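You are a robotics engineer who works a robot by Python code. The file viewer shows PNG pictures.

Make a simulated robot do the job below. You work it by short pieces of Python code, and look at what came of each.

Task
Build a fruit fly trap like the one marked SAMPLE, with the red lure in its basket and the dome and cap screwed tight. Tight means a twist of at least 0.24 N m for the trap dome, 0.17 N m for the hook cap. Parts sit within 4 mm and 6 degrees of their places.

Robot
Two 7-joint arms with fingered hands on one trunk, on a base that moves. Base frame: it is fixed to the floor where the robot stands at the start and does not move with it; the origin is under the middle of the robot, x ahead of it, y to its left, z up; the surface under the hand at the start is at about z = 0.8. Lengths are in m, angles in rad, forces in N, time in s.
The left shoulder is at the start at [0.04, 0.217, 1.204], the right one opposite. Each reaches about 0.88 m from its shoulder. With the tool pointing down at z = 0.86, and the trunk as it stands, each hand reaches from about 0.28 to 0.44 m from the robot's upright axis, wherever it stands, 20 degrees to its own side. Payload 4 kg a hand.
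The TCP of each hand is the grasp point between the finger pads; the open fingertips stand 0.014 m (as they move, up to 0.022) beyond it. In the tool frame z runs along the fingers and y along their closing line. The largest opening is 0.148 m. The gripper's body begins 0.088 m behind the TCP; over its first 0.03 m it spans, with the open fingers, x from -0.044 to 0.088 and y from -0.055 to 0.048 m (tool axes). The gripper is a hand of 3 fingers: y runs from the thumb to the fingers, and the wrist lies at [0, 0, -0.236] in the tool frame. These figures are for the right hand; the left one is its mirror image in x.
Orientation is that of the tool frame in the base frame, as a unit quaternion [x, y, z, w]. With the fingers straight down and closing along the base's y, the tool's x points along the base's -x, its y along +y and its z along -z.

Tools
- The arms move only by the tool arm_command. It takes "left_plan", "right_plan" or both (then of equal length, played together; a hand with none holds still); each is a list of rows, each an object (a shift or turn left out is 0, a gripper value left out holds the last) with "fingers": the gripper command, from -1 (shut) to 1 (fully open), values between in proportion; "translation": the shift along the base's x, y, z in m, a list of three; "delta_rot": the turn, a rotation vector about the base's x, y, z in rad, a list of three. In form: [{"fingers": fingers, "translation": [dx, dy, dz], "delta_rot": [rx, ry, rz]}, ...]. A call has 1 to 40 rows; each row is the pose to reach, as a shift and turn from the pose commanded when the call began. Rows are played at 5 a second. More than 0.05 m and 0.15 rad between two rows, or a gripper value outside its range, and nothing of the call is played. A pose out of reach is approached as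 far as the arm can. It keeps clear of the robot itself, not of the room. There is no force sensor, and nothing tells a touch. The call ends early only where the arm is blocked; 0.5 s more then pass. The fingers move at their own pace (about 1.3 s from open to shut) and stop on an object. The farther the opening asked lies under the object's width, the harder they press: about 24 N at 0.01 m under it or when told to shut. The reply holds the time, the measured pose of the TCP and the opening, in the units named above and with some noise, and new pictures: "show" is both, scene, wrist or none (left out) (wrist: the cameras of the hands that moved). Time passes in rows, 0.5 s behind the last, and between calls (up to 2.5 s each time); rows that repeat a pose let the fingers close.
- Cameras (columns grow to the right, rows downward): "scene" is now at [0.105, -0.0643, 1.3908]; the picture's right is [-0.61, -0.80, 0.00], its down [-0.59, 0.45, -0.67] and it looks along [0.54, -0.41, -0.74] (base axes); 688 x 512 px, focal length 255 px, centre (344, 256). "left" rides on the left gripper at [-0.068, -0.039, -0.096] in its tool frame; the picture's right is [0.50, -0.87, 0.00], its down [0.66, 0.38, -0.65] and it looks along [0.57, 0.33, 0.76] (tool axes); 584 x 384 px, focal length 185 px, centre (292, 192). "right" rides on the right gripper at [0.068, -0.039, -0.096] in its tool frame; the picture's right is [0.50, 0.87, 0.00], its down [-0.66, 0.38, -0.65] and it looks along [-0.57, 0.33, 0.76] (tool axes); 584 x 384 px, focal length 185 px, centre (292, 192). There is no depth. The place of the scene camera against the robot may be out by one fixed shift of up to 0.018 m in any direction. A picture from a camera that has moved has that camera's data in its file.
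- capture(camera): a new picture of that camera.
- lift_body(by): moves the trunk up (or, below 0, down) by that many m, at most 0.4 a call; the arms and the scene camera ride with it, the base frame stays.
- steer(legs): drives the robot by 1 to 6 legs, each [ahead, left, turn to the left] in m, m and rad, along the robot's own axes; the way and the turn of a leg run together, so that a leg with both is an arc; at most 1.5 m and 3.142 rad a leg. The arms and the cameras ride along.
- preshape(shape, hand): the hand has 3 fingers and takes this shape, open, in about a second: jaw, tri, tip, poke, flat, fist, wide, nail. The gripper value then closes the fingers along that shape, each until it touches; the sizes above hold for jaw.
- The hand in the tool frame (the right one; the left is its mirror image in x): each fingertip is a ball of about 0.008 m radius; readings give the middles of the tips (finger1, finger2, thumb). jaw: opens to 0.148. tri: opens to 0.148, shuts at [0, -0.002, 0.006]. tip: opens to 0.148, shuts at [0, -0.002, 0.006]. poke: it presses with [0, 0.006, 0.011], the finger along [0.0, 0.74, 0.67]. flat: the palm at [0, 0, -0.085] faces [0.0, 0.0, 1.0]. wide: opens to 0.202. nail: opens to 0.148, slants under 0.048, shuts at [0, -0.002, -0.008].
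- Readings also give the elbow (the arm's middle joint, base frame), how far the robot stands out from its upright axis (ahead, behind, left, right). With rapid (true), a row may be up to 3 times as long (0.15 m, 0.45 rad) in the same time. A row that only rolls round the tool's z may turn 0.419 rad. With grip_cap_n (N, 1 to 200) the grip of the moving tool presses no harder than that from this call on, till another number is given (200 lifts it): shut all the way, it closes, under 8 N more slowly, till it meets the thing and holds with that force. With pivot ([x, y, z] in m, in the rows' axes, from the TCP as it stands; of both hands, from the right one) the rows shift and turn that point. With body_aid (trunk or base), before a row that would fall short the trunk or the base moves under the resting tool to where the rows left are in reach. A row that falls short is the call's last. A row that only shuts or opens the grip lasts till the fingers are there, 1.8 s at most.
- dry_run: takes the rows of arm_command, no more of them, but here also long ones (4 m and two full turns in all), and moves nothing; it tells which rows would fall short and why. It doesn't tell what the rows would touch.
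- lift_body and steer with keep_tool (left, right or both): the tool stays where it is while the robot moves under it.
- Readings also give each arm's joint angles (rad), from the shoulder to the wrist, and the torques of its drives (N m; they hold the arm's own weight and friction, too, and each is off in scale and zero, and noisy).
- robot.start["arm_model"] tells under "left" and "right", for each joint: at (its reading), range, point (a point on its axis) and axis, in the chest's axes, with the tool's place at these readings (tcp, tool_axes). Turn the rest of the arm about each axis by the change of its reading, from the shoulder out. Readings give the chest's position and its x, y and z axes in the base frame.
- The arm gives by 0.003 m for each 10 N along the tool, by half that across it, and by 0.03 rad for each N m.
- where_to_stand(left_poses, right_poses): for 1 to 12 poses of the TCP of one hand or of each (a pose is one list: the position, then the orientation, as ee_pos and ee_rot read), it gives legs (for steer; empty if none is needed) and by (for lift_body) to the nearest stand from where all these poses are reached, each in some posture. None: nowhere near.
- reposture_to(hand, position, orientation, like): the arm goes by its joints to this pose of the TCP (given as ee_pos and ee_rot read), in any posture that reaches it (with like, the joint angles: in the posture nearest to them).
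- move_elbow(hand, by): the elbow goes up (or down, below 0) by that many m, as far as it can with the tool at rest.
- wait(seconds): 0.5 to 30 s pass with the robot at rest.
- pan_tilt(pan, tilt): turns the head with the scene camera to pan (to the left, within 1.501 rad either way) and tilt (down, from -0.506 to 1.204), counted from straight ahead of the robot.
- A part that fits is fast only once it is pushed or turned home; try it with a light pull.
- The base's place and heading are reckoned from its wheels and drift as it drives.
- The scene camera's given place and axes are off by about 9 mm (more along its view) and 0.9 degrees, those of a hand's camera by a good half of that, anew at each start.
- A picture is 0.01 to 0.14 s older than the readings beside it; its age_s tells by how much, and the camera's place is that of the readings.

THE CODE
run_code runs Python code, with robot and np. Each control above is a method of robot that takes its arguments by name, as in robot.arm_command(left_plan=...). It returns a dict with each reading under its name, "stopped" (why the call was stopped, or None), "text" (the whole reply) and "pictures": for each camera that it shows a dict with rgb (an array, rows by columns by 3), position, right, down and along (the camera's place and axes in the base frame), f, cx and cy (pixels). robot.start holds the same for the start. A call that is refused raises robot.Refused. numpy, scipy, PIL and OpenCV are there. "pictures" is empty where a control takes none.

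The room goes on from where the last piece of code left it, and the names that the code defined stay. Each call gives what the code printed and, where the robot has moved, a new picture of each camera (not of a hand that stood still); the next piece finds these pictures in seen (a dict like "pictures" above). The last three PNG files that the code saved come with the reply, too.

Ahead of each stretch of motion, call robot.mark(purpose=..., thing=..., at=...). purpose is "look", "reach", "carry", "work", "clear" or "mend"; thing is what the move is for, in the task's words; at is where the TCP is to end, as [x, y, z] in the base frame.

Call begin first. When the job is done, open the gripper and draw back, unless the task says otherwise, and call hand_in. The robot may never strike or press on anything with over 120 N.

Request:
begin()

```text
The code runs in /workdir/runs/start0.
time: 0.0
left_ee_pos: [0.4763, -0.0961, 1.0627]
left_ee_rot: [-0.001, 1.0, 0.0, 0.0]
left_gripper_width: 0.1479
left_shape: jaw
left_fingertips: [[-0.0707, 0.0408, 0.0063], [0.0706, 0.0408, 0.0058], [0.0002, -0.082, 0.006]]
left_joint angles: [1.829, -0.031, -1.627, 1.367, -1.916, 1.894, -0.789]
left_joint torques: [20.85, 2.02, 4.87, -2.48, -0.09, -0.13, 0.29]
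left_elbow: [0.3921, 0.1761, 1.2973]
right_ee_pos: [0.3623, -0.4985, 1.1049]
right_ee_rot: [0.0, 1.0, 0.001, 0.0]
right_gripper_width: 0.1477
right_shape: jaw
right_fingertips: [[0.0714, 0.041, 0.0059], [-0.0714, 0.0408, 0.0061], [-0.0003, -0.0818, 0.0062]]
right_joint angles: [-0.098, 1.963, 0.166, 1.831, -1.765, 1.847, 1.29]
right_joint torques: [5.85, 20.62, 5.81, 1.17, -0.11, -0.23, -0.21]
right_elbow: [0.085, -0.5541, 1.3444]
trunk travel left (down, up): [-0.375, 0.131]
robot x, y, heading: [0.0033, -0.0014, -0.003]
stands out: [0.571, 0.276, 0.276, 0.629]
chest position: [0.0047, -0.0025, 1.2035]
chest axes: [[1.0, 0.0, -0.0039], [0.0, 1.0, 0.0025], [0.0039, -0.0025, 1.0]]
head pan, tilt: [-0.651, 0.827]
at 0 s; pictures: scene, right, left
```

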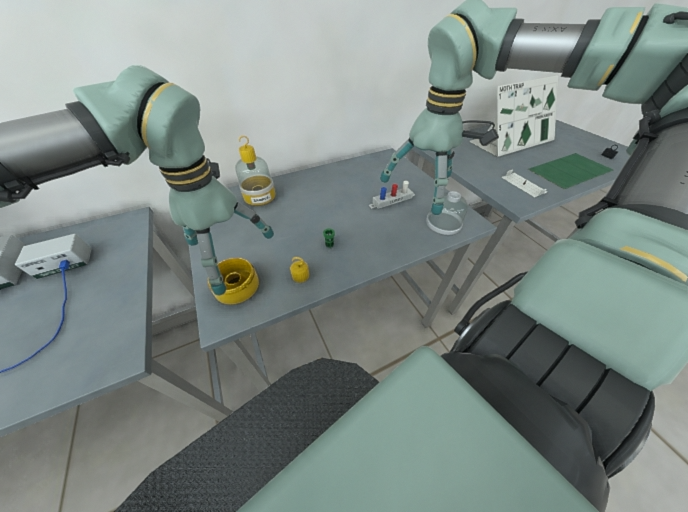

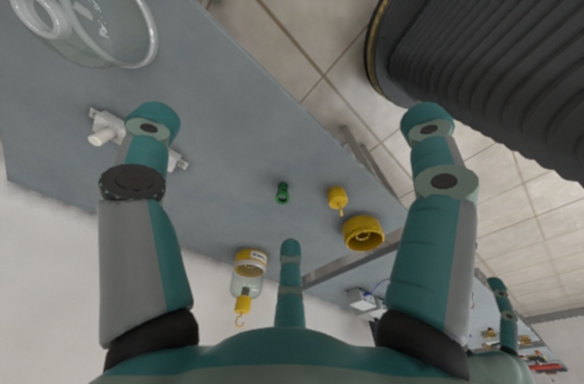

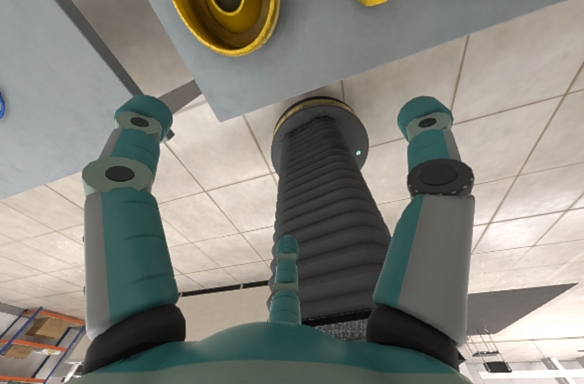

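```python
from PIL import Image
import json
print(robot.start.keys())
P=robot.start['pictures']
for k,v in P.items():
    print(k,{a:(b if a!='rgb' else b.shape) for a,b in v.items()})
def crop(p,box,s,name):
    im=Image.fromarray(p['rgb']).crop(box)
    im=im.resize((im.width*s,im.height*s),Image.BICUBIC); im.save(name)
crop(P['scene'],(180,120,360,320),6,'a.png')
crop(P['scene'],(350,140,510,260),7,'b.png')
print(json.dumps(robot.start['arm_model'],default=lambda o:np.array(o).tolist()))
```

```text
dict_keys(['stopped', 'text', 'time', 'left_ee_pos', 'left_ee_rot', 'left_gripper_width', 'left_shape', 'left_fingertips', 'left_joint angles', 'left_joint torques', 'left_elbow', 'right_ee_pos', 'right_ee_rot', 'right_gripper_width', 'right_shape', 'right_fingertips', 'right_joint angles', 'right_joint torques', 'right_elbow', 'trunk travel left (down, up)', 'robot x, y, heading', 'stands out', 'chest position', 'chest axes', 'head pan, tilt', 'pictures', 'arm_model'])
scene {'position': array([ 0.105 , -0.0643,  1.3908]), 'right': array([-6.066e-01, -7.950e-01,  3.000e-04]), 'down': array([-0.5873,  0.4479, -0.6741]), 'along': array([ 0.5357, -0.4091, -0.7387]), 'f': 255.3, 'cx': 344.0, 'cy': 256.0, 'age_s': 0.027, 'rgb': (512, 688, 3)}
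right {'position': array([ 0.2945, -0.5373,  1.2035]), 'right': array([-0.4993,  0.8665,  0.0017]), 'down': array([0.656 , 0.3768, 0.6539]), 'along': array([ 0.566 ,  0.3276, -0.7565]), 'f': 184.8, 'cx': 292.0, 'cy': 192.0, 'age_s': 0.034, 'rgb': (384, 584, 3)}
left {'position': array([ 0.542 , -0.1337,  1.1608]), 'right': array([-5.007e-01, -8.657e-01, -8.000e-04]), 'down': array([-0.6558,  0.3787,  0.6531]), 'along': array([-0.565 ,  0.3276, -0.7572]), 'f': 184.8, 'cx': 292.0, 'cy': 192.0, 'age_s': 0.028, 'rgb': (384, 584, 3)}
{"left": {"at": [1.82945, -0.03107, -1.627, 1.36624, -1.91602, 1.89421, -0.78854], "range": [[-1.15192, 2.96706], [-0.40143, 2.56563], [-2.56563, 2.56563], [0.03491, 2.51327], [-2.86234, 2.86234], [-2.86234, 2.86234], [-3.00197, 3.00197]], "point": [[0.0354, 0.1495, 0.0006], [0.0354, 0.2196, 0.0004], [0.1411, 0.2163, 0.0288], [0.3875, 0.1785, 0.0934], [0.432, 0.0963, 0.1009], [0.4662, -0.0895, 0.0998], [0.4667, -0.0898, 0.0448]], "axis": [[0.0, -1.0, 0.0025], [-0.2595, 0.0024, 0.9657], [-0.9653, 0.0305, -0.2594], [0.2608, 0.0537, -0.9639], [-0.181, 0.9835, 0.0058], [0.6058, 0.6171, 0.5022], [-0.0081, 0.0047, 1.0]], "slides": [false, false, false, false, false, false, false], "tcp": [0.4681, -0.0906, -0.1359], "tool_axes": [[-1.0, -0.0009, -0.0081], [-0.0009, 1.0, -0.0047], [0.0081, -0.0047, -1.0]]}, "right": {"at": [-0.09756, 1.9635, 0.16598, 1.82998, -1.764, 1.84603, 1.28997], "range": [[-1.15192, 2.96706], [-0.40143, 2.56563], [-2.56563, 2.56563], [0.03491, 2.51327], [-2.86234, 2.86234], [-2.86234, 2.86234], [-3.00197, 3.00197]], "point": [[0.0354, -0.1434, 0.0013], [0.0354, -0.2135, 0.0015], [0.0393, -0.3146, 0.0435], [0.0784, -0.5487, 0.1433], [0.1719, -0.5485, 0.1513], [0.352, -0.4923, 0.1436], [0.3524, -0.4925, 0.0886]], "axis": [[0.0, -1.0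, 0.0025], [-0.9956, 0.0002, 0.0936], [0.0358, -0.9229, 0.3834], [-0.0792, 0.3798, 0.9217], [0.9538, 0.2978, -0.0408], [0.2438, 0.8301, -0.5015], [0.007, -0.0036, -1.0]], "slides": [false, false, false, false, false, false, false], "tcp": [0.3537, -0.4931, -0.0921], "tool_axes": [[-1.0, 0.0003, -0.007], [0.0003, 1.0, -0.0036], [0.007, -0.0036, -1.0]]}}
at 0 s; pictures: a.png, b.png
```

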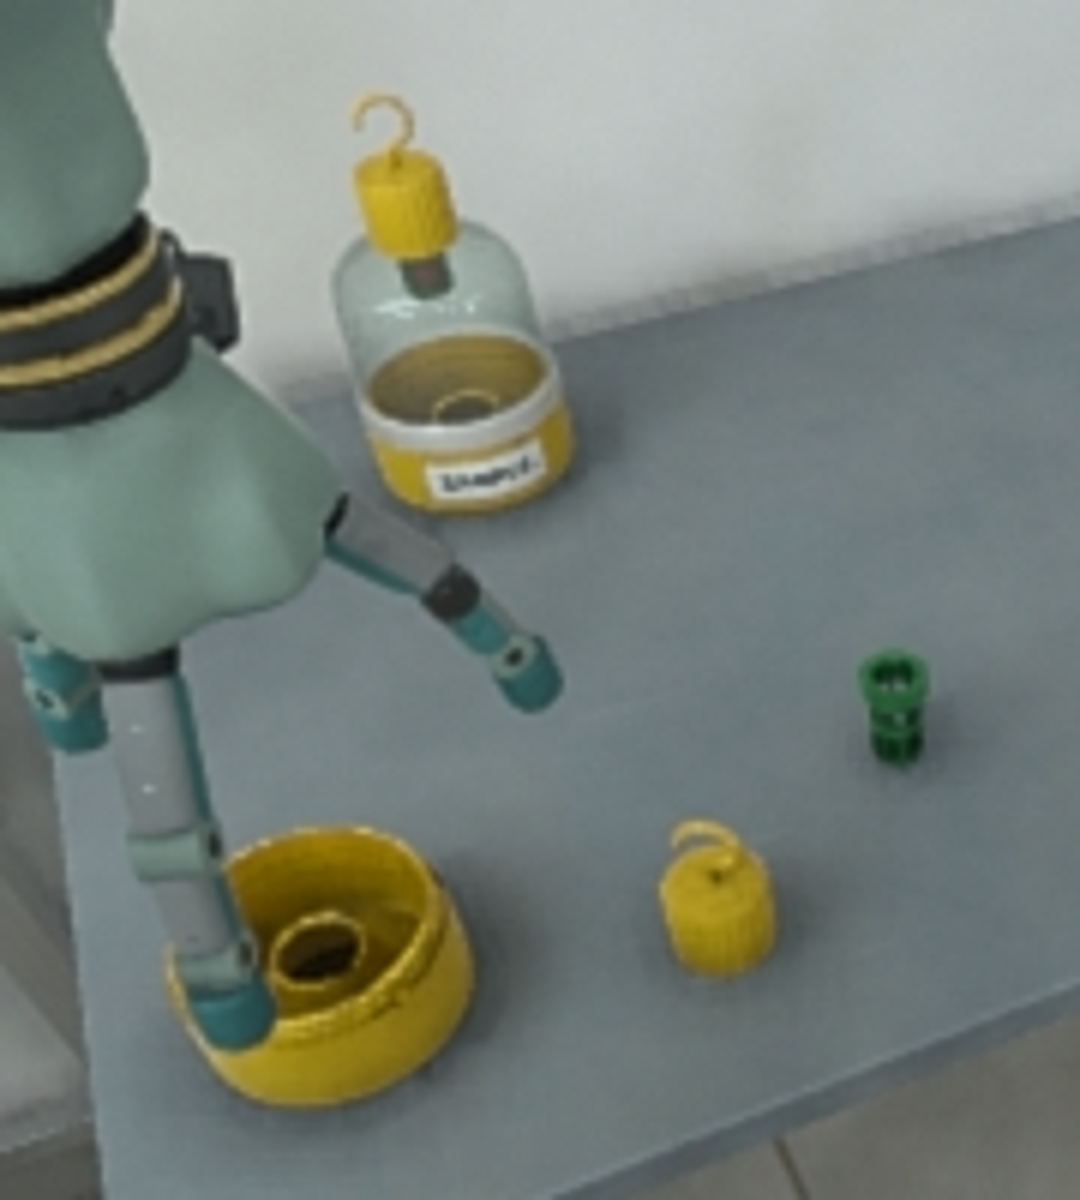

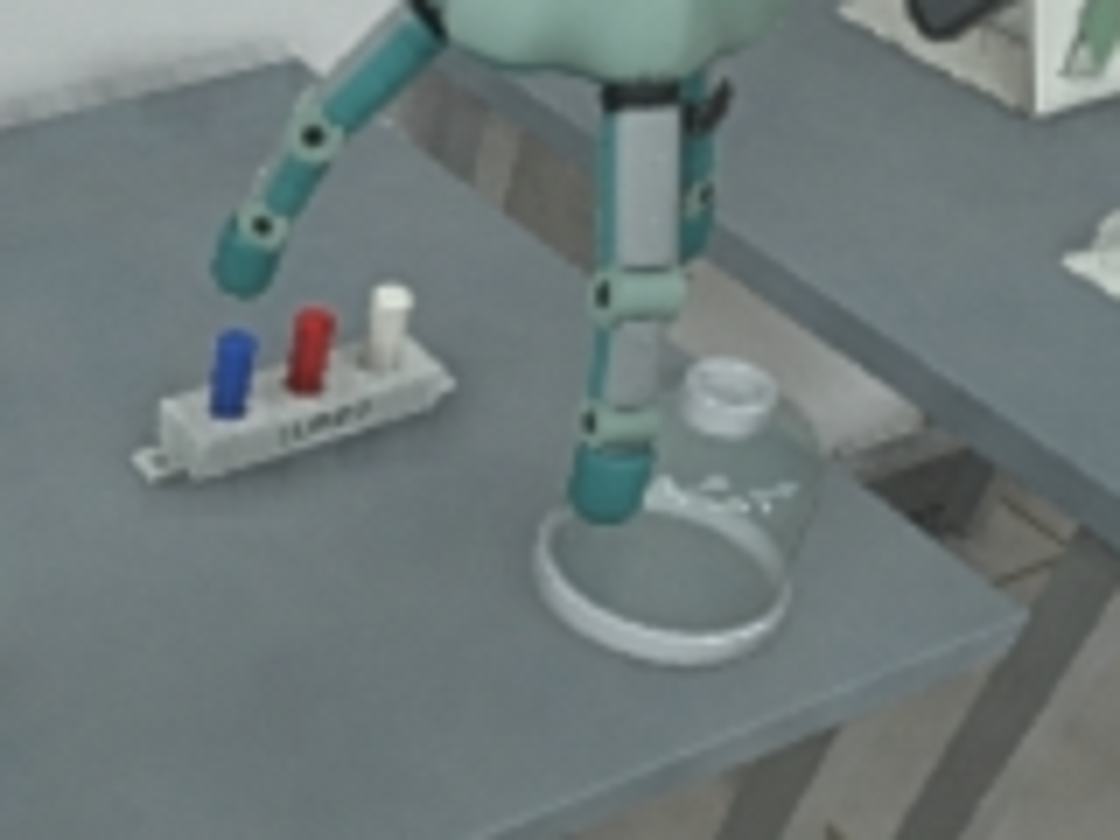

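```python
from scipy.spatial.transform import Rotation as Rot
import cv2
np.set_printoptions(precision=4,suppress=True)
def ray(p,u,v):
    d=np.array(p['along'])+np.array(p['right'])*(u-p['cx'])/p['f']+np.array(p['down'])*(v-p['cy'])/p['f']
    return np.array(p['position']),d/np.linalg.norm(d)
def onz(p,u,v,z):
    o,d=ray(p,u,v); return o+d*(z-o[2])/d[2]
def proj(p,X):
    X=np.array(X,float)-np.array(p['position'])
    z=X@np.array(p['along'])
    return np.stack([p['cx']+p['f']*(X@np.array(p['right']))/z,p['cy']+p['f']*(X@np.array(p['down']))/z],-1)
def tri(obs):
    A=np.zeros((3,3));b=np.zeros(3)
    for p,u,v in obs:
        o,d=ray(p,u,v);M=np.eye(3)-np.outer(d,d);A+=M;b+=M@o
    X=np.linalg.solve(A,b)
    return X,[np.round(proj(p,X)-[u,v],1) for p,u,v in obs]
def avg(cam,n=8):
    ims=[];ps=[]
    for i in range(n):
        r=robot.capture(camera=cam); p=r['pictures'][cam]; ims.append(p['rgb'].astype(float)); ps.append(p)
    q=dict(ps[-1]); q['rgb']=np.clip(np.mean(ims,0)+.5,0,255).astype(np.uint8)
    for k in ['position','right','down','along']: q[k]=np.mean([p[k] for p in ps],0)
    q['spread']=np.std([p['position'] for p in ps],0)
    return q
S0=avg('scene');R0=avg('right');L0=avg('left')
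r=robot.capture(camera='scene'); print(r['text'])
for q in (S0,R0,L0): print({k:v for k,v in q.items() if k!='rgb'})
def crop(p,box,s,name):
    im=Image.fromarray(p['rgb']).crop(box)
    im=im.resize((im.width*s,im.height*s),Image.LANCZOS); im.save(name)
crop(S0,(180,120,360,320),6,'a.png')
crop(R0,(200,160,400,340),6,'b.png')
crop(R0,(0,0,220,190),6,'c.png')
for n,(u,v) in dict(base=(234,289),cap=(300,275),basket=(329.5,245),dome=(445,223),rack=(392,203),sample=(259,197),c1=(202,347),c2=(496,227),c3=(392,148)).items():
    print(n,onz(S0,u,v,0.8))
```

```text
taken
{'position': array([ 0.105 , -0.0643,  1.3908]), 'right': array([-0.6066, -0.795 ,  0.0003]), 'down': array([-0.5873,  0.4479, -0.6741]), 'along': array([ 0.5357, -0.4091, -0.7387]), 'f': 255.3, 'cx': 344.0, 'cy': 256.0, 'age_s': 0.027, 'spread': array([0., 0., 0.])}
{'position': array([ 0.2945, -0.5373,  1.2035]), 'right': array([-0.4993,  0.8665,  0.0017]), 'down': array([0.656 , 0.3768, 0.6539]), 'along': array([ 0.566 ,  0.3276, -0.7565]), 'f': 184.8, 'cx': 292.0, 'cy': 192.0, 'age_s': 0.034, 'spread': array([0., 0., 0.])}
{'position': array([ 0.542 , -0.1337,  1.1608]), 'right': array([-0.5007, -0.8657, -0.0008]), 'down': array([-0.6558,  0.3787,  0.6531]), 'along': array([-0.565 ,  0.3276, -0.7572]), 'f': 184.8, 'cx': 292.0, 'cy': 192.0, 'age_s': 0.028, 'spread': array([0., 0., 0.])}
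base [ 0.6208 -0.0705  0.8   ]
cap [ 0.5517 -0.2431  0.8   ]
basket [ 0.6007 -0.3834  0.8   ]
dome [ 0.442  -0.7731  0.8   ]
rack [ 0.6414 -0.7073  0.8   ]
sample [ 0.9901 -0.3155  0.8   ]
c1 [0.5055 0.052  0.8   ]
c2 [ 0.3203 -0.8973  0.8   ]
c3 [ 0.978  -1.0389  0.8   ]
at 0 s; pictures: a.png, b.png, c.png
```

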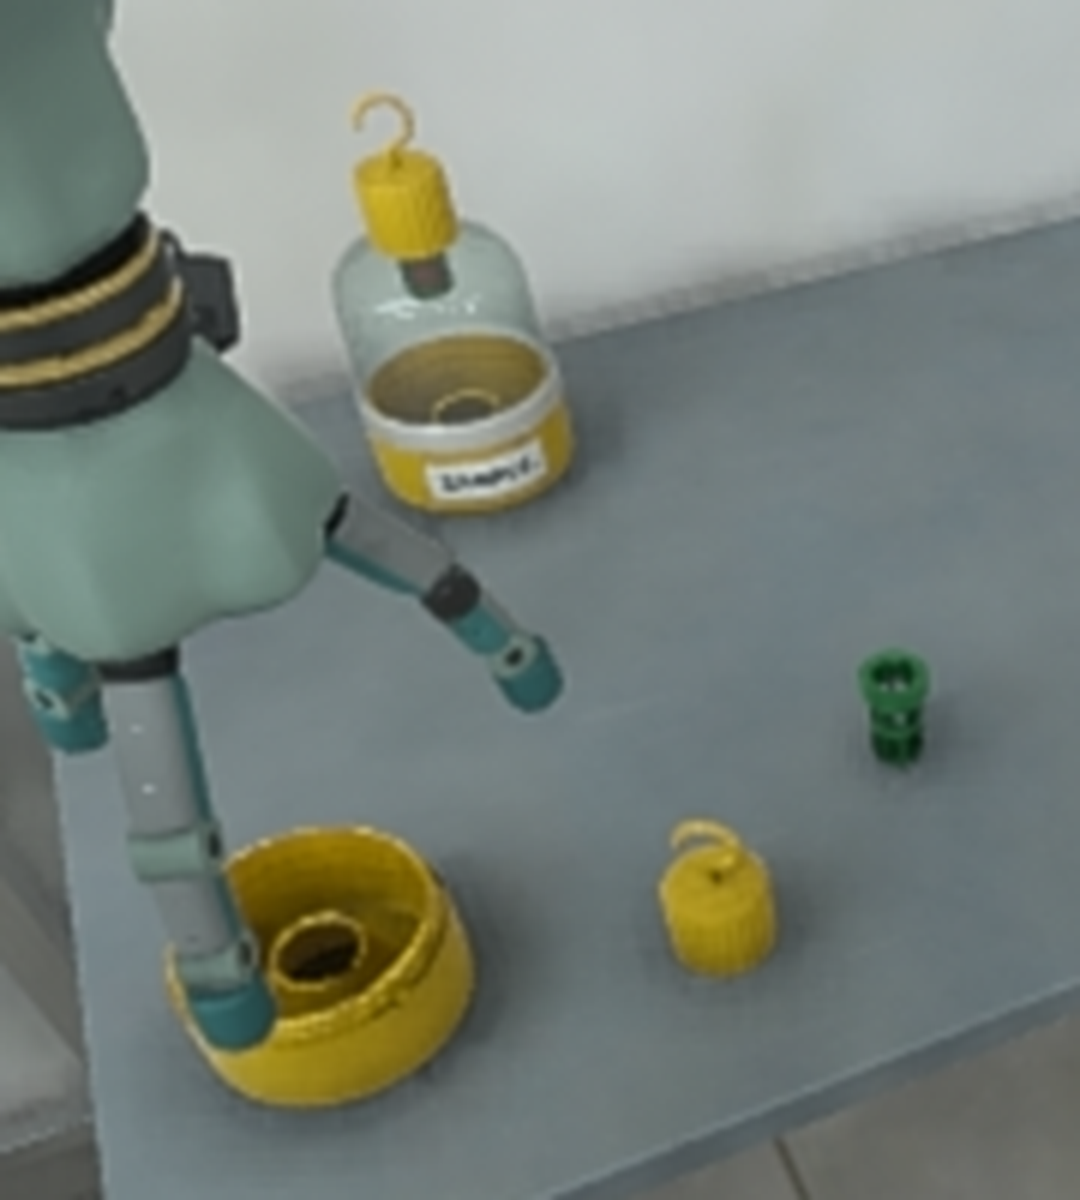

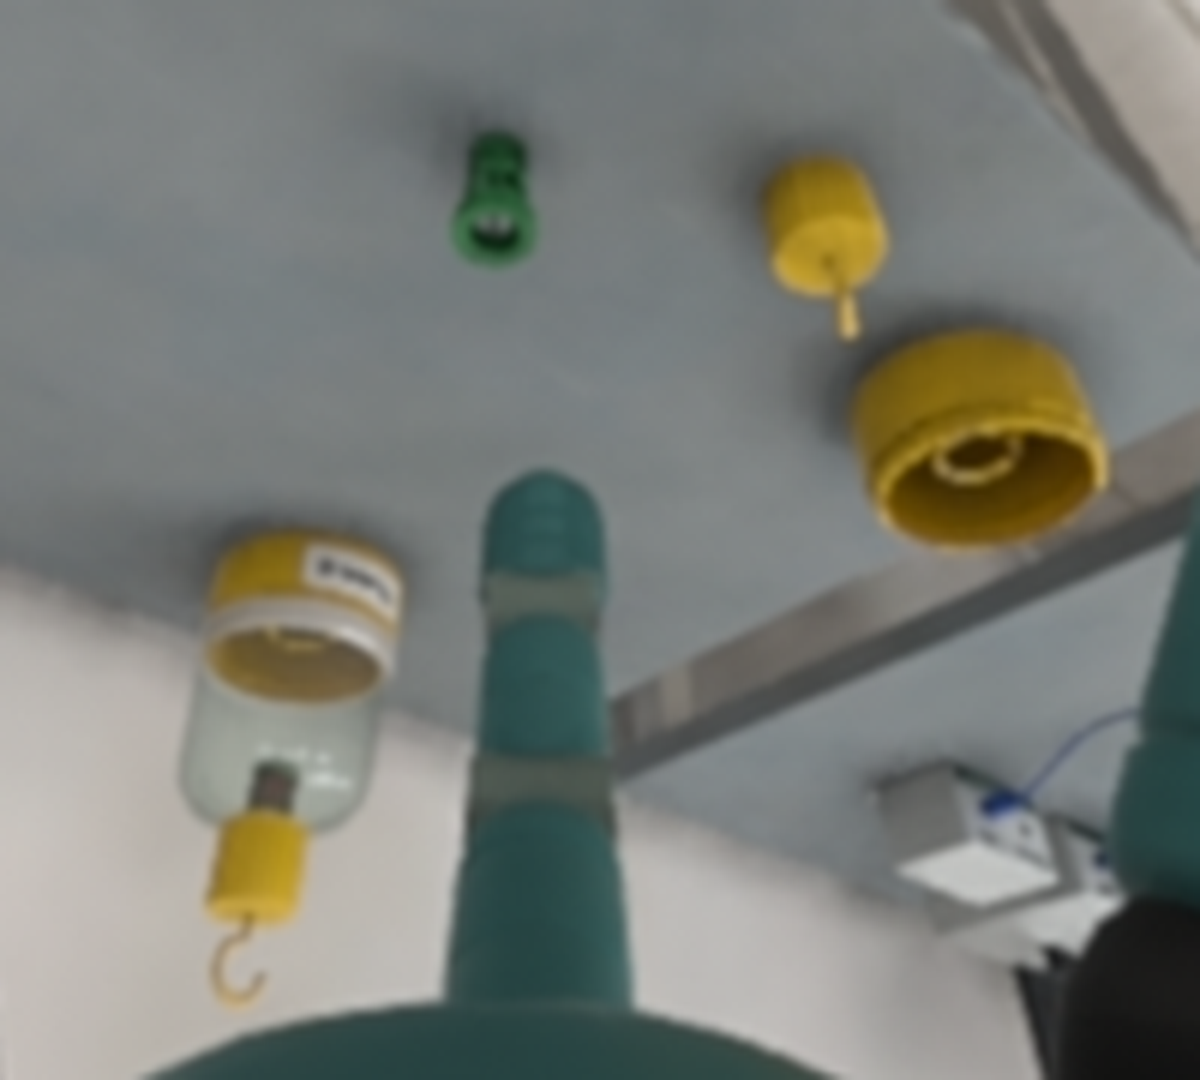

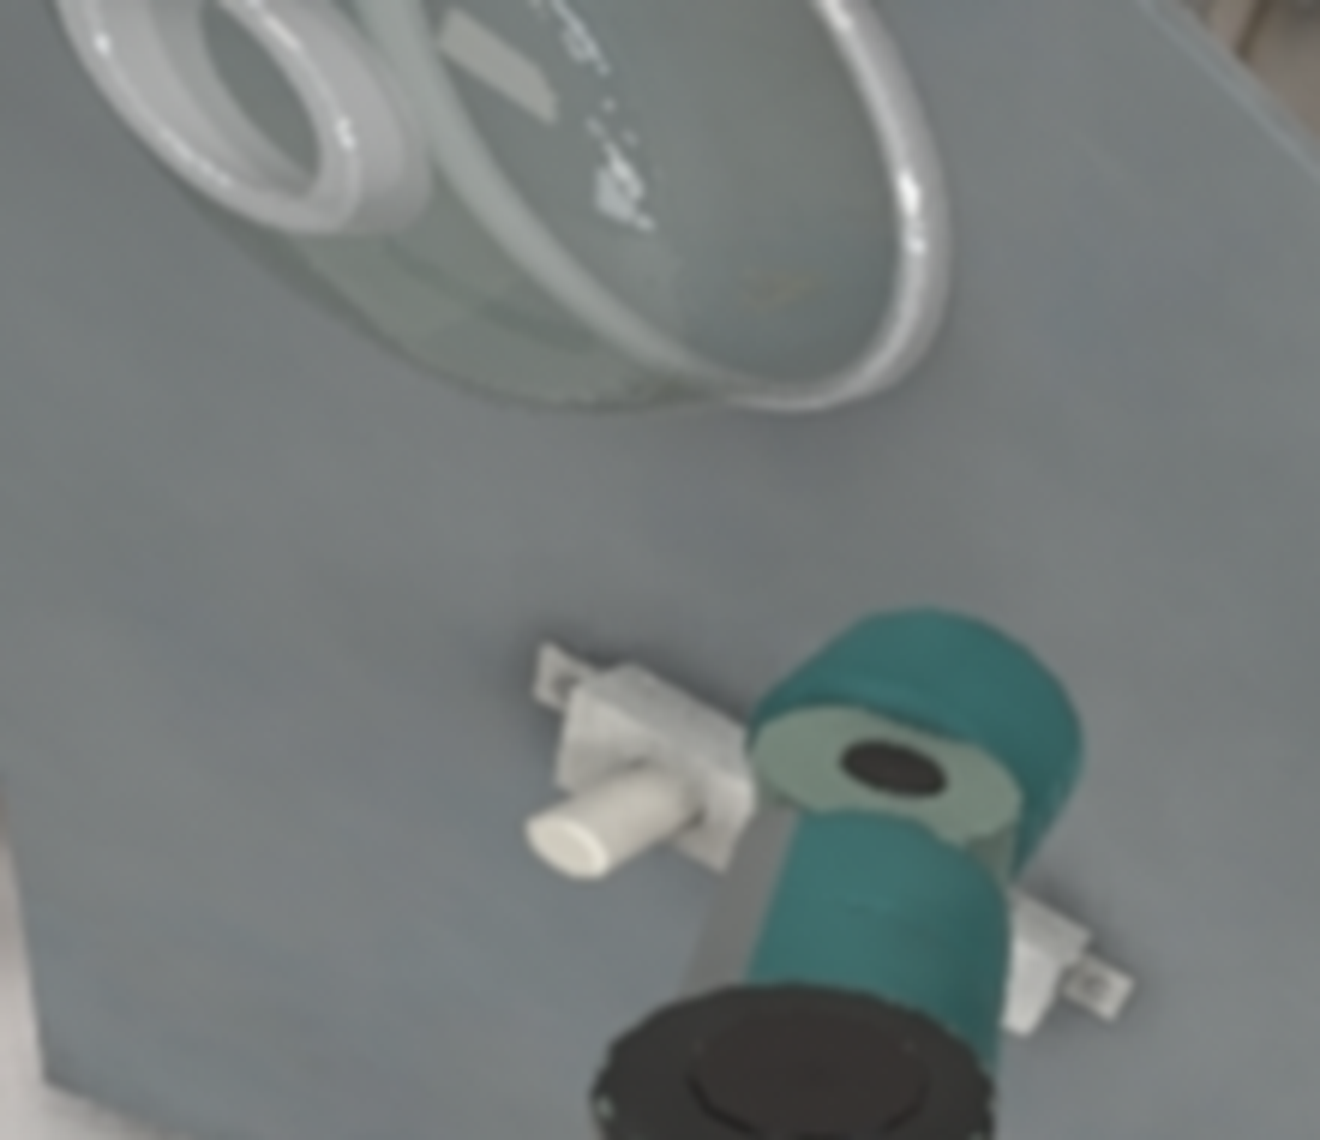

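```python
pts=dict(btop=((329.2,233.3),(282.7,198.0)),bbot=((329.5,244.2),(283,185.8)),captop=((299.3,266),(338,203.3)),funnel=((233,278.3),(362.8,235.8)),
 shook=((246.2,147.5),(241.7,312.5)),white=((406,182.4),(94.5,141.3)),c3=((392.6,148.3),(7.5,180)),tab=((372.1,206),(182.2,164.2)),neck=((454.4,194.4),(35,11)))
for n,(a,b) in pts.items(): print(n,*tri([(S0,*a),(R0,*b)]))
print('c1',*tri([(S0,202,347),(L0,218,122)]))
crop(L0,(150,0,420,140),5,'a.png')
crop(S0,(0,0,688,512),2,'b.png')
# tips seen in scene
for h in ('left','right'):
    R=Rot.from_quat(robot.start[h+'_ee_rot']);p=np.array(robot.start[h+'_ee_pos'])
    print(h,proj(S0,p+R.apply(robot.start[h+'_fingertips'])))
    print(h,proj(L0 if h=='left' else R0,p+R.apply(robot.start[h+'_fingertips'])))
```

```text
btop [ 0.6035 -0.3894  0.8403] [array([0.8, 1.4]), array([-0.6,  1.8])]
bbot [ 0.6049 -0.3901  0.7889] [array([1.1, 1.6]), array([-0.7,  2.1])]
captop [ 0.5457 -0.246   0.8385] [array([1. , 1.4]), array([-0.5,  1.6])]
funnel [ 0.6191 -0.0811  0.8392] [array([0.5, 0.8]), array([-0.2,  0.7])]
shook [ 1.0032 -0.3249  0.9939] [array([-0.1, -0.7]), array([ 0.3, -0.7])]
white [ 0.6837 -0.8301  0.8164] [array([0.8, 1.5]), array([-1.3,  2.8])]
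c3 [ 1.0912 -1.1721  0.7147] [array([0.1, 0.9]), array([-1.6,  1.1])]
tab [ 0.697  -0.6633  0.7644] [array([1. , 1.7]), array([-1. ,  2.7])]
neck [ 0.4411 -0.7977  0.9042] [array([4.9, 1.4]), array([10.2, 18. ])]
c1 [0.5008 0.0515 0.808 ] [array([-0.6,  0.1]), array([ 0.6, -0.2])]
left [[197.5081 240.0309]
 [224.2709 289.1685]
 [274.0667 233.2844]]
left [[164.5058 116.5143]
 [292.6325 244.1882]
 [422.163  116.0311]]
right [[451.1395 208.4511]
 [396.3232 176.3316]
 [458.7134 172.2298]]
right [[418.8617 119.2861]
 [291.3005 245.1296]
 [164.9128 120.5477]]
at 0 s; pictures: a.png, b.png
```

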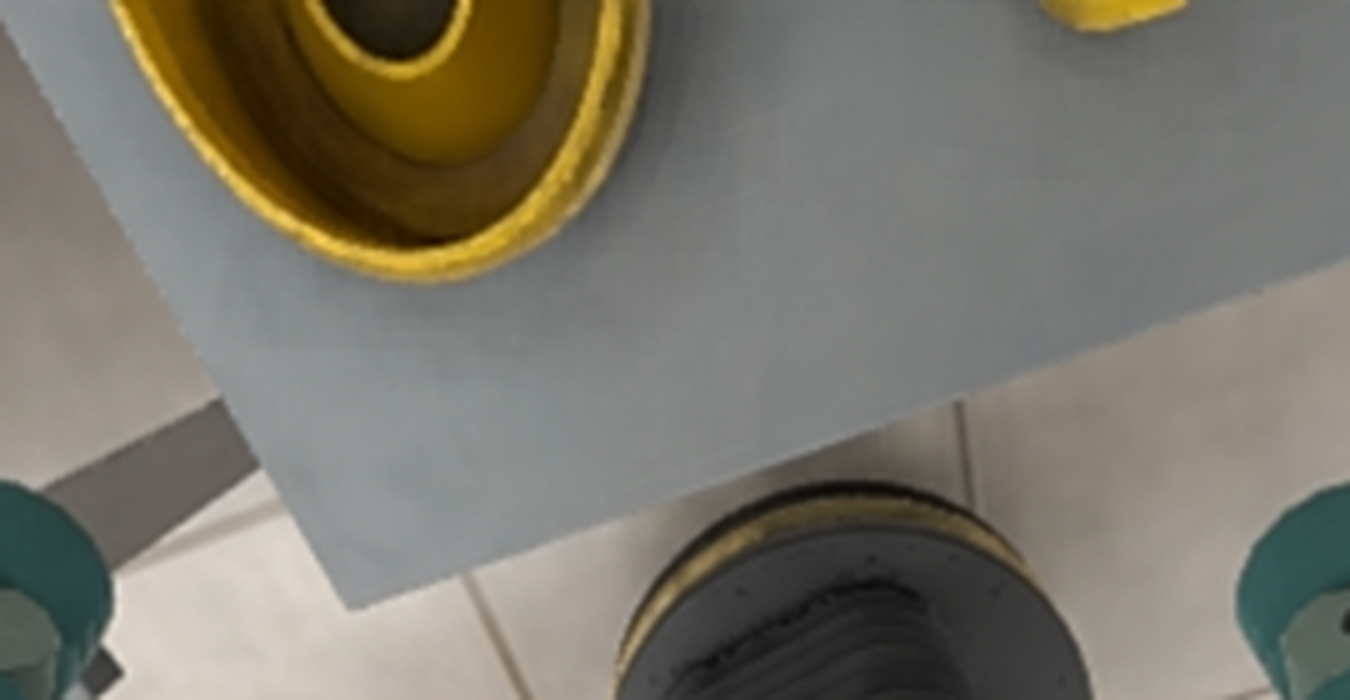

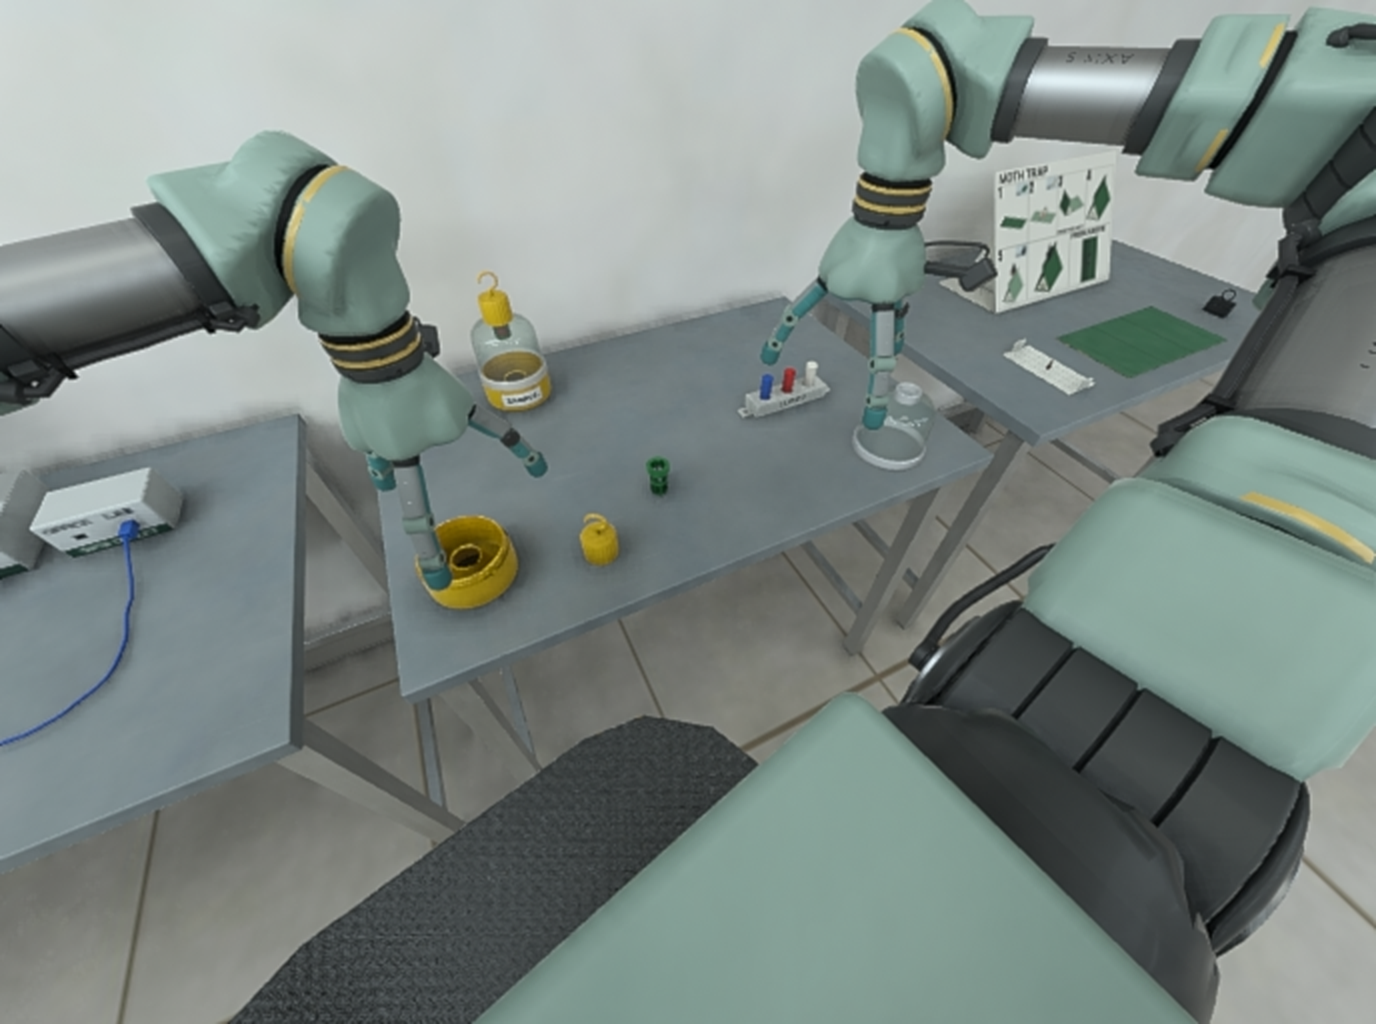

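```python
from scipy.optimize import least_squares
from PIL import ImageDraw
AM=robot.start['arm_model']
def fk(h,q,full=False):
    m=AM[h];R=np.eye(3);t=np.zeros(3);pts=[]
    for i in range(7):
        a=np.array(m['axis'][i]);a=a/np.linalg.norm(a);p=np.array(m['point'][i])
        pts.append(R@p+t)
        Ri=Rot.from_rotvec(a*(q[i]-m['at'][i])).as_matrix()
        t=R@(p-Ri@p)+t;R=R@Ri
    P=R@np.array(m['tcp'])+t;T=R@np.array(m['tool_axes']).T
    return (P,T,np.array(pts)) if full else (P,T)
def grid(p,box,s,name=None,step=10,marks=(),curves=()):
    im=Image.fromarray(p['rgb']).crop(box)
    im=im.resize((im.width*s,im.height*s),Image.BICUBIC);d=ImageDraw.Draw(im)
    if step:
        for u in range((box[0]//step+1)*step,box[2],step):
            d.line([((u-box[0])*s,0),((u-box[0])*s,8)],fill=(255,255,0));d.text(((u-box[0])*s+2,8),str(u),fill=(255,255,0))
        for v in range((box[1]//step+1)*step,box[3],step):
            d.line([(0,(v-box[1])*s),(8,(v-box[1])*s)],fill=(255,255,0));d.text((10,(v-box[1])*s-5),str(v),fill=(255,255,0))
    for (u,v) in marks:
        x,y=(u-box[0])*s,(v-box[1])*s;d.line([(x-6,y),(x+6,y)],fill=(255,0,0));d.line([(x,y-6),(x,y+6)],fill=(255,0,0))
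    cols=[(255,0,0),(0,255,255),(255,0,255),(0,0,255),(0,255,0),(255,128,0),(255,255,255)]
    for k,c in enumerate(curves):
        for (u,v) in c:
            x,y=(u-box[0])*s,(v-box[1])*s;d.ellipse([x-1,y-1,x+1,y+1],fill=cols[k%7])
    if name: im.save(name)
    return im
def tips(r,h):
    R=Rot.from_quat(r[h+'_ee_rot']);return np.array(r[h+'_ee_pos'])+R.apply(r[h+'_fingertips'])
st=robot.start
grid(S0,(170,200,300,320),9,'a.png',marks=proj(S0,tips(st,'left')))
grid(S0,(365,130,495,245),9,'b.png',marks=proj(S0,tips(st,'right')))
grid(R0,(80,80,500,300),3,'c.png',step=20,marks=proj(R0,tips(st,'right')))
for h in ('left','right'):
    P,T,pts=fk(h,st[h+'_joint angles'],True);print(P,pts,np.linalg.norm(np.diff(pts,axis=0),axis=1))
```

```text
[ 0.4679 -0.0906 -0.1361] [[ 0.0354  0.1495  0.0006]
 [ 0.0354  0.2196  0.0004]
 [ 0.1411  0.2163  0.0288]
 [ 0.3875  0.1785  0.0932]
 [ 0.432   0.0963  0.1007]
 [ 0.4661 -0.0895  0.0996]
 [ 0.4665 -0.0898  0.0446]] [0.0701 0.1095 0.2575 0.0938 0.1889 0.055 ]
[ 0.3534 -0.493  -0.0925] [[ 0.0354 -0.1434  0.0013]
 [ 0.0354 -0.2135  0.0015]
 [ 0.0393 -0.3146  0.0434]
 [ 0.0784 -0.5488  0.1431]
 [ 0.172  -0.5485  0.151 ]
 [ 0.352  -0.4921  0.1432]
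 [ 0.3523 -0.4923  0.0882]] [0.0701 0.1095 0.2575 0.0938 0.1888 0.055 ]
at 0 s; pictures: a.png, b.png, c.png
```

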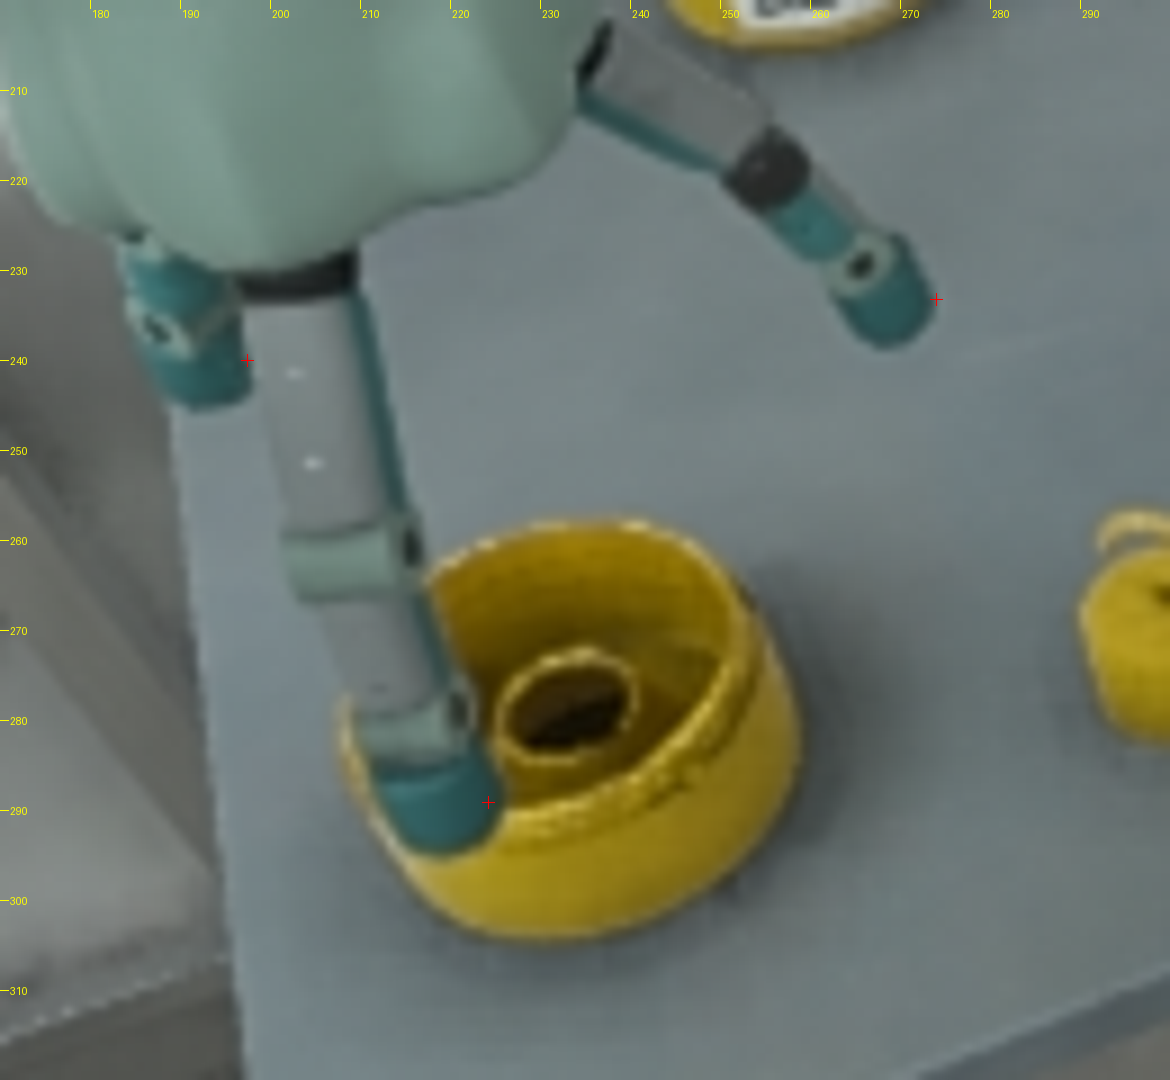

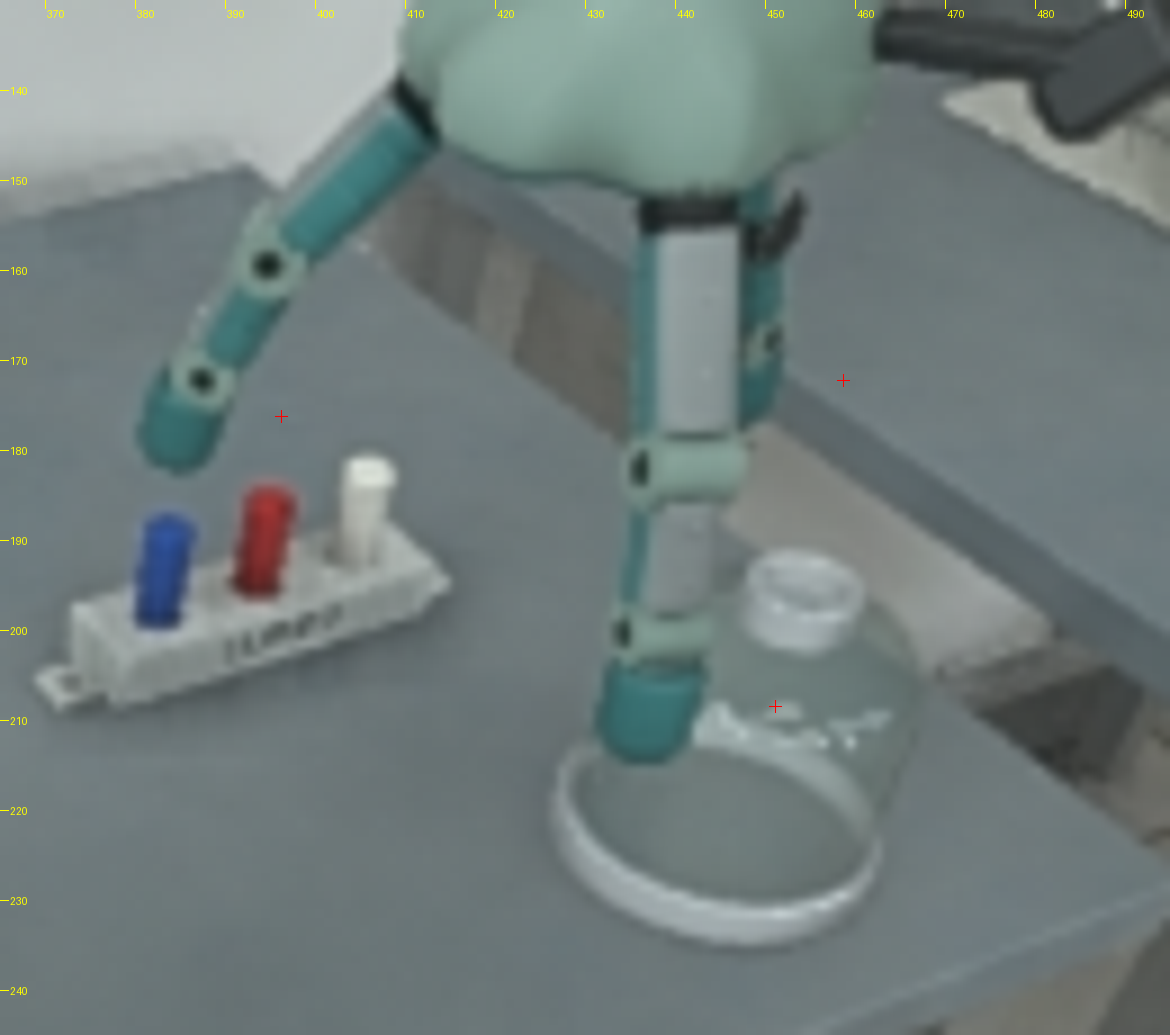

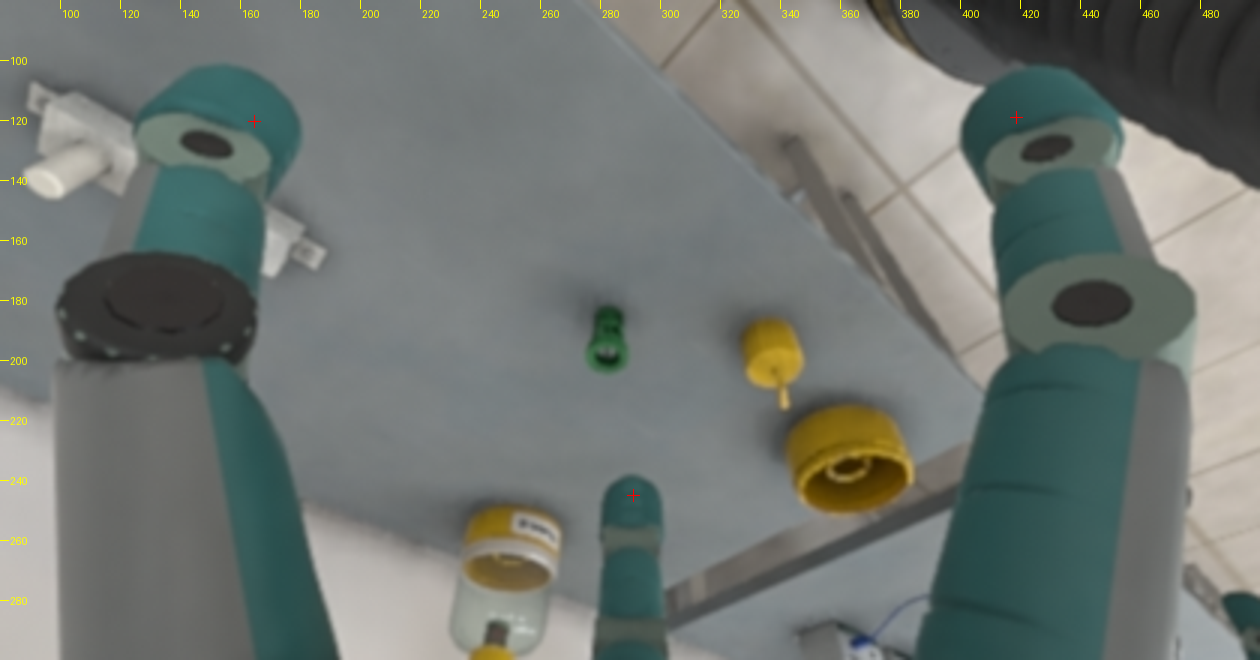

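```python
def corr(p,c):
    # c: rotvec(3), shift(3) in the camera's own axes
    B=np.array([p['right'],p['down'],p['along']],float).T
    U,_,Vt=np.linalg.svd(B);B=U@Vt
    Bn=B@Rot.from_rotvec(c[:3]).as_matrix()
    q=dict(p);q['position']=np.array(p['position'])+B@c[3:6];q['right'],q['down'],q['along']=Bn.T
    return q
tl,tr=tips(st,'left'),tips(st,'right')
known=[(tl[0],(193,240.5)),(tl[1],(219,288.5)),(tl[2],(268.5,233.5)),(tr[0],(436.5,209.3)),(tr[1],(384.7,178)),(tr[2],(447.5,173))]
names=['btop','bbot','captop','funnel','shook','white','c3','tab','c1']
ob={n:[('s',pts0[0]),('r',pts0[1])] for n,pts0 in dict(btop=((329.2,233.3),(282.7,198.0)),bbot=((329.5,244.2),(283,185.8)),captop=((299.3,266),(338,203.3)),funnel=((233,278.3),(362.8,235.8)),
 shook=((246.2,147.5),(241.7,312.5)),white=((406,182.4),(94.5,141.3)),c3=((392.6,148.3),(7.5,180)),tab=((372.1,206),(182.2,164.2))).items()}
ob['c1']=[('s',(201,347.5)),('l',(220.5,122))]
X0=np.array([tri([({'s':S0,'r':R0,'l':L0}[c],*uv) for c,uv in ob[n]])[0] for n in names])
def res(x):
    C={'s':corr(S0,x[:6]),'r':corr(R0,x[6:12]),'l':corr(L0,x[12:18])};zt=x[18];X=x[19:].reshape(-1,3);o=[]
    for P,uv in known:o+=list((proj(C['s'],P)-uv)/1.0)
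    for n,P in zip(names,X):
        for c,uv in ob[n]:o+=list((proj(C[c],P)-uv)/0.6)
        if n in('c3','c1','bbot'):o.append((P[2]-zt)/0.002)
        if n=='tab':o.append((P[2]-zt-0.004)/0.002)
    o+=list(x[:3]/0.01)+list(x[3:6]/[0.01,0.01,0.015])
    for k in(6,12):o+=list(x[k:k+3]/0.006)+list(x[k+3:k+6]/0.0035)
    o.append((zt-0.8)/0.01)
    return np.array(o)
s=least_squares(res,np.r_[np.zeros(18),0.8,X0.ravel()]);x=s.x
print(x[:18].reshape(3,6),x[18],s.cost);print(dict(zip(names,x[19:].reshape(-1,3))));print(s.fun[:12])
CAL={'scene':x[:6].copy(),'right':x[6:12].copy(),'left':x[12:18].copy()}
def down(yaw): return Rot.from_rotvec([0,0,yaw]).as_matrix()@np.diag([-1.,1,-1])
def ik(h,P,T,q0,w=0.02):
    rg=np.array(AM[h]['range'])
    def f(q):
        p,t=fk(h,q);return np.r_[p-P,0.3*Rot.from_matrix(t@T.T).as_rotvec(),w*0.05*(q-q0)]
    s=least_squares(f,np.clip(q0,rg[:,0]+.031,rg[:,1]-.031),bounds=(rg[:,0]+.03,rg[:,1]-.03))
    return s.x,np.linalg.norm(s.fun[:6])
def ikpos(h,P,q0):
    rg=np.array(AM[h]['range'])
    def f(q):
        p,t=fk(h,q);return np.r_[p-P,0.3*t[:2,2],0.3*(t[2,2]+1),0.0005*(q-q0)]
    s=least_squares(f,q0,bounds=(rg[:,0]+.03,rg[:,1]-.03))
    return s.x,np.linalg.norm(s.fun[:6])
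qr=np.array(st['right_joint angles'])
for dz in(-0.35,-0.25,-0.15,-0.05):
    print('tcp z rel chest',dz)
    for xx in(0.35,0.42,0.49,0.56,0.63):
        print(xx,''.join('#' if ikpos('right',np.array([xx,yy,dz]),qr)[1]<0.002 else '.' for yy in np.arange(0.3,-0.71,-0.1)))
```

```text
[[-0.0074  0.0073  0.0068  0.0141 -0.0024 -0.0192]
 [ 0.0003 -0.0014 -0.0041  0.0002 -0.0009  0.0008]
 [-0.0001  0.0018  0.0006  0.0015 -0.0001  0.0005]] 0.7984918316600094 7.528422583496472
{'btop': array([ 0.5848, -0.3972,  0.8535]), 'bbot': array([ 0.5886, -0.3976,  0.7994]), 'captop': array([ 0.5344, -0.2553,  0.8443]), 'funnel': array([ 0.6114, -0.0889,  0.841 ]), 'shook': array([ 0.9723, -0.3338,  1.0043]), 'white': array([ 0.6249, -0.7893,  0.8672]), 'c3': array([ 0.9521, -1.0603,  0.7985]), 'tab': array([ 0.6544, -0.6517,  0.8016]), 'c1': array([0.4962, 0.0514, 0.7984])}
[ 0.2801  0.3849  0.2454 -0.4    -1.056   0.358   0.9192 -0.2722  1.235
 -0.2165 -1.1885  0.455 ]
tcp z rel chest -0.35
0.35 ......#####
0.42 ......#####
0.49 .......#...
0.56 ...........
0.63 ...........
tcp z rel chest -0.25
0.35 .....######
0.42 .....######
0.49 ......####.
0.56 .......##..
0.63 ...........
tcp z rel chest -0.15
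0.35 .....######
0.42 .....######
0.49 .....#####.
0.56 ......###..
0.63 ...........
tcp z rel chest -0.05
0.35 .....######
0.42 .....######
0.49 .....#####.
0.56 ......###..
0.63 ...........
at 0 s; pictures: none, as the robot has not moved
```

```python
import time
def jac(h,q):
    m=AM[h];R=np.eye(3);t=np.zeros(3);A=[];Pp=[]
    for i in range(7):
        a=np.array(m['axis'][i]);a=a/np.linalg.norm(a);p=np.array(m['point'][i])
        A.append(R@a);Pp.append(R@p+t)
        th=q[i]-m['at'][i];K=np.array([[0,-a[2],a[1]],[a[2],0,-a[0]],[-a[1],a[0],0]]);Ri=np.eye(3)+np.sin(th)*K+(1-np.cos(th))*K@K
        t=R@(p-Ri@p)+t;R=R@Ri
    P=R@np.array(m['tcp'])+t;T=R@np.array(m['tool_axes']).T;A=np.array(A);Pp=np.array(Pp)
    return P,T,np.vstack([np.cross(A,P-Pp).T,A.T]),Pp
def ikd(h,P,T,q0,free_roll=False,n=150):
    rg=np.array(AM[h]['range']);q=np.array(q0,float)
    for i in range(n):
        p,t,J,_=jac(h,q)
        if free_roll:
            e=np.r_[P-p,0.3*np.cross(t[:,2],T[:,2])];J=J.copy();J[3:]=(np.eye(3)-np.outer(t[:,2],t[:,2]))@J[3:]
        else: e=np.r_[P-p,0.3*Rot.from_matrix(T@t.T).as_rotvec()]
        J[3:]*=0.3
        if np.linalg.norm(e)<2e-4:break
        for k in range(2):
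            dq=J.T@np.linalg.solve(J@J.T+4e-4*np.eye(6),e)
            bad=((q>=rg[:,1]-.031)&(dq>0))|((q<=rg[:,0]+.031)&(dq<0))
            if not bad.any():break
            J[:,bad]=0
        dq*=min(1,0.2/max(abs(dq).max(),1e-9));q=np.clip(q+dq,rg[:,0]+.03,rg[:,1]-.03)
    return q,np.linalg.norm(e)
ql=np.array(st['left_joint angles'])
for h,q0,sg in(('right',qr,1),('left',ql,-1)):
  for dz in(-0.35,-0.25,-0.15,-0.05):
    print(h,'tcp z rel chest',dz)
    for xx in(0.35,0.42,0.49,0.56,0.63):
        print(xx,''.join('#' if ikd(h,np.array([xx,yy*sg,dz]),down(0),q0,True)[1]<0.002 else '.' for yy in np.arange(0.3,-0.71,-0.1)))
print(ikd('right',np.array([0.42,0.05,-0.15]),down(0),qr,True))
```

```text
right tcp z rel chest -0.35
0.35 ......#####
0.42 ......####.
0.49 .......#...
0.56 ...........
0.63 ...........
right tcp z rel chest -0.25
0.35 .....######
0.42 .....######
0.49 ......####.
0.56 .......##..
0.63 ...........
right tcp z rel chest -0.15
0.35 .....######
0.42 .....######
0.49 .....#####.
0.56 ......###..
0.63 ...........
right tcp z rel chest -0.05
0.35 .....######
0.42 .....######
0.49 .....#####.
0.56 ......###..
0.63 ...........
left tcp z rel chest -0.35
0.35 .##########
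0.42 .##########
0.49 ..########.
0.56 ..#######..
0.63 ...#####...
left tcp z rel chest -0.25
0.35 .##########
0.42 .##########
0.49 ..########.
0.56 ..########.
0.63 ...#####...
left tcp z rel chest -0.15
0.35 .##########
0.42 .##########
0.49 ..########.
0.56 ..#######..
0.63 ...#####...
left tcp z rel chest -0.05
0.35 .##########
0.42 .##########
0.49 ..########.
0.56 ..#######..
0.63 ....###....
(array([-1.1219,  2.5356,  1.51  ,  2.1224, -1.7982,  1.4879,  1.8404]), np.float64(0.143796692524413))
at 0 s; pictures: none, as the robot has not moved
```

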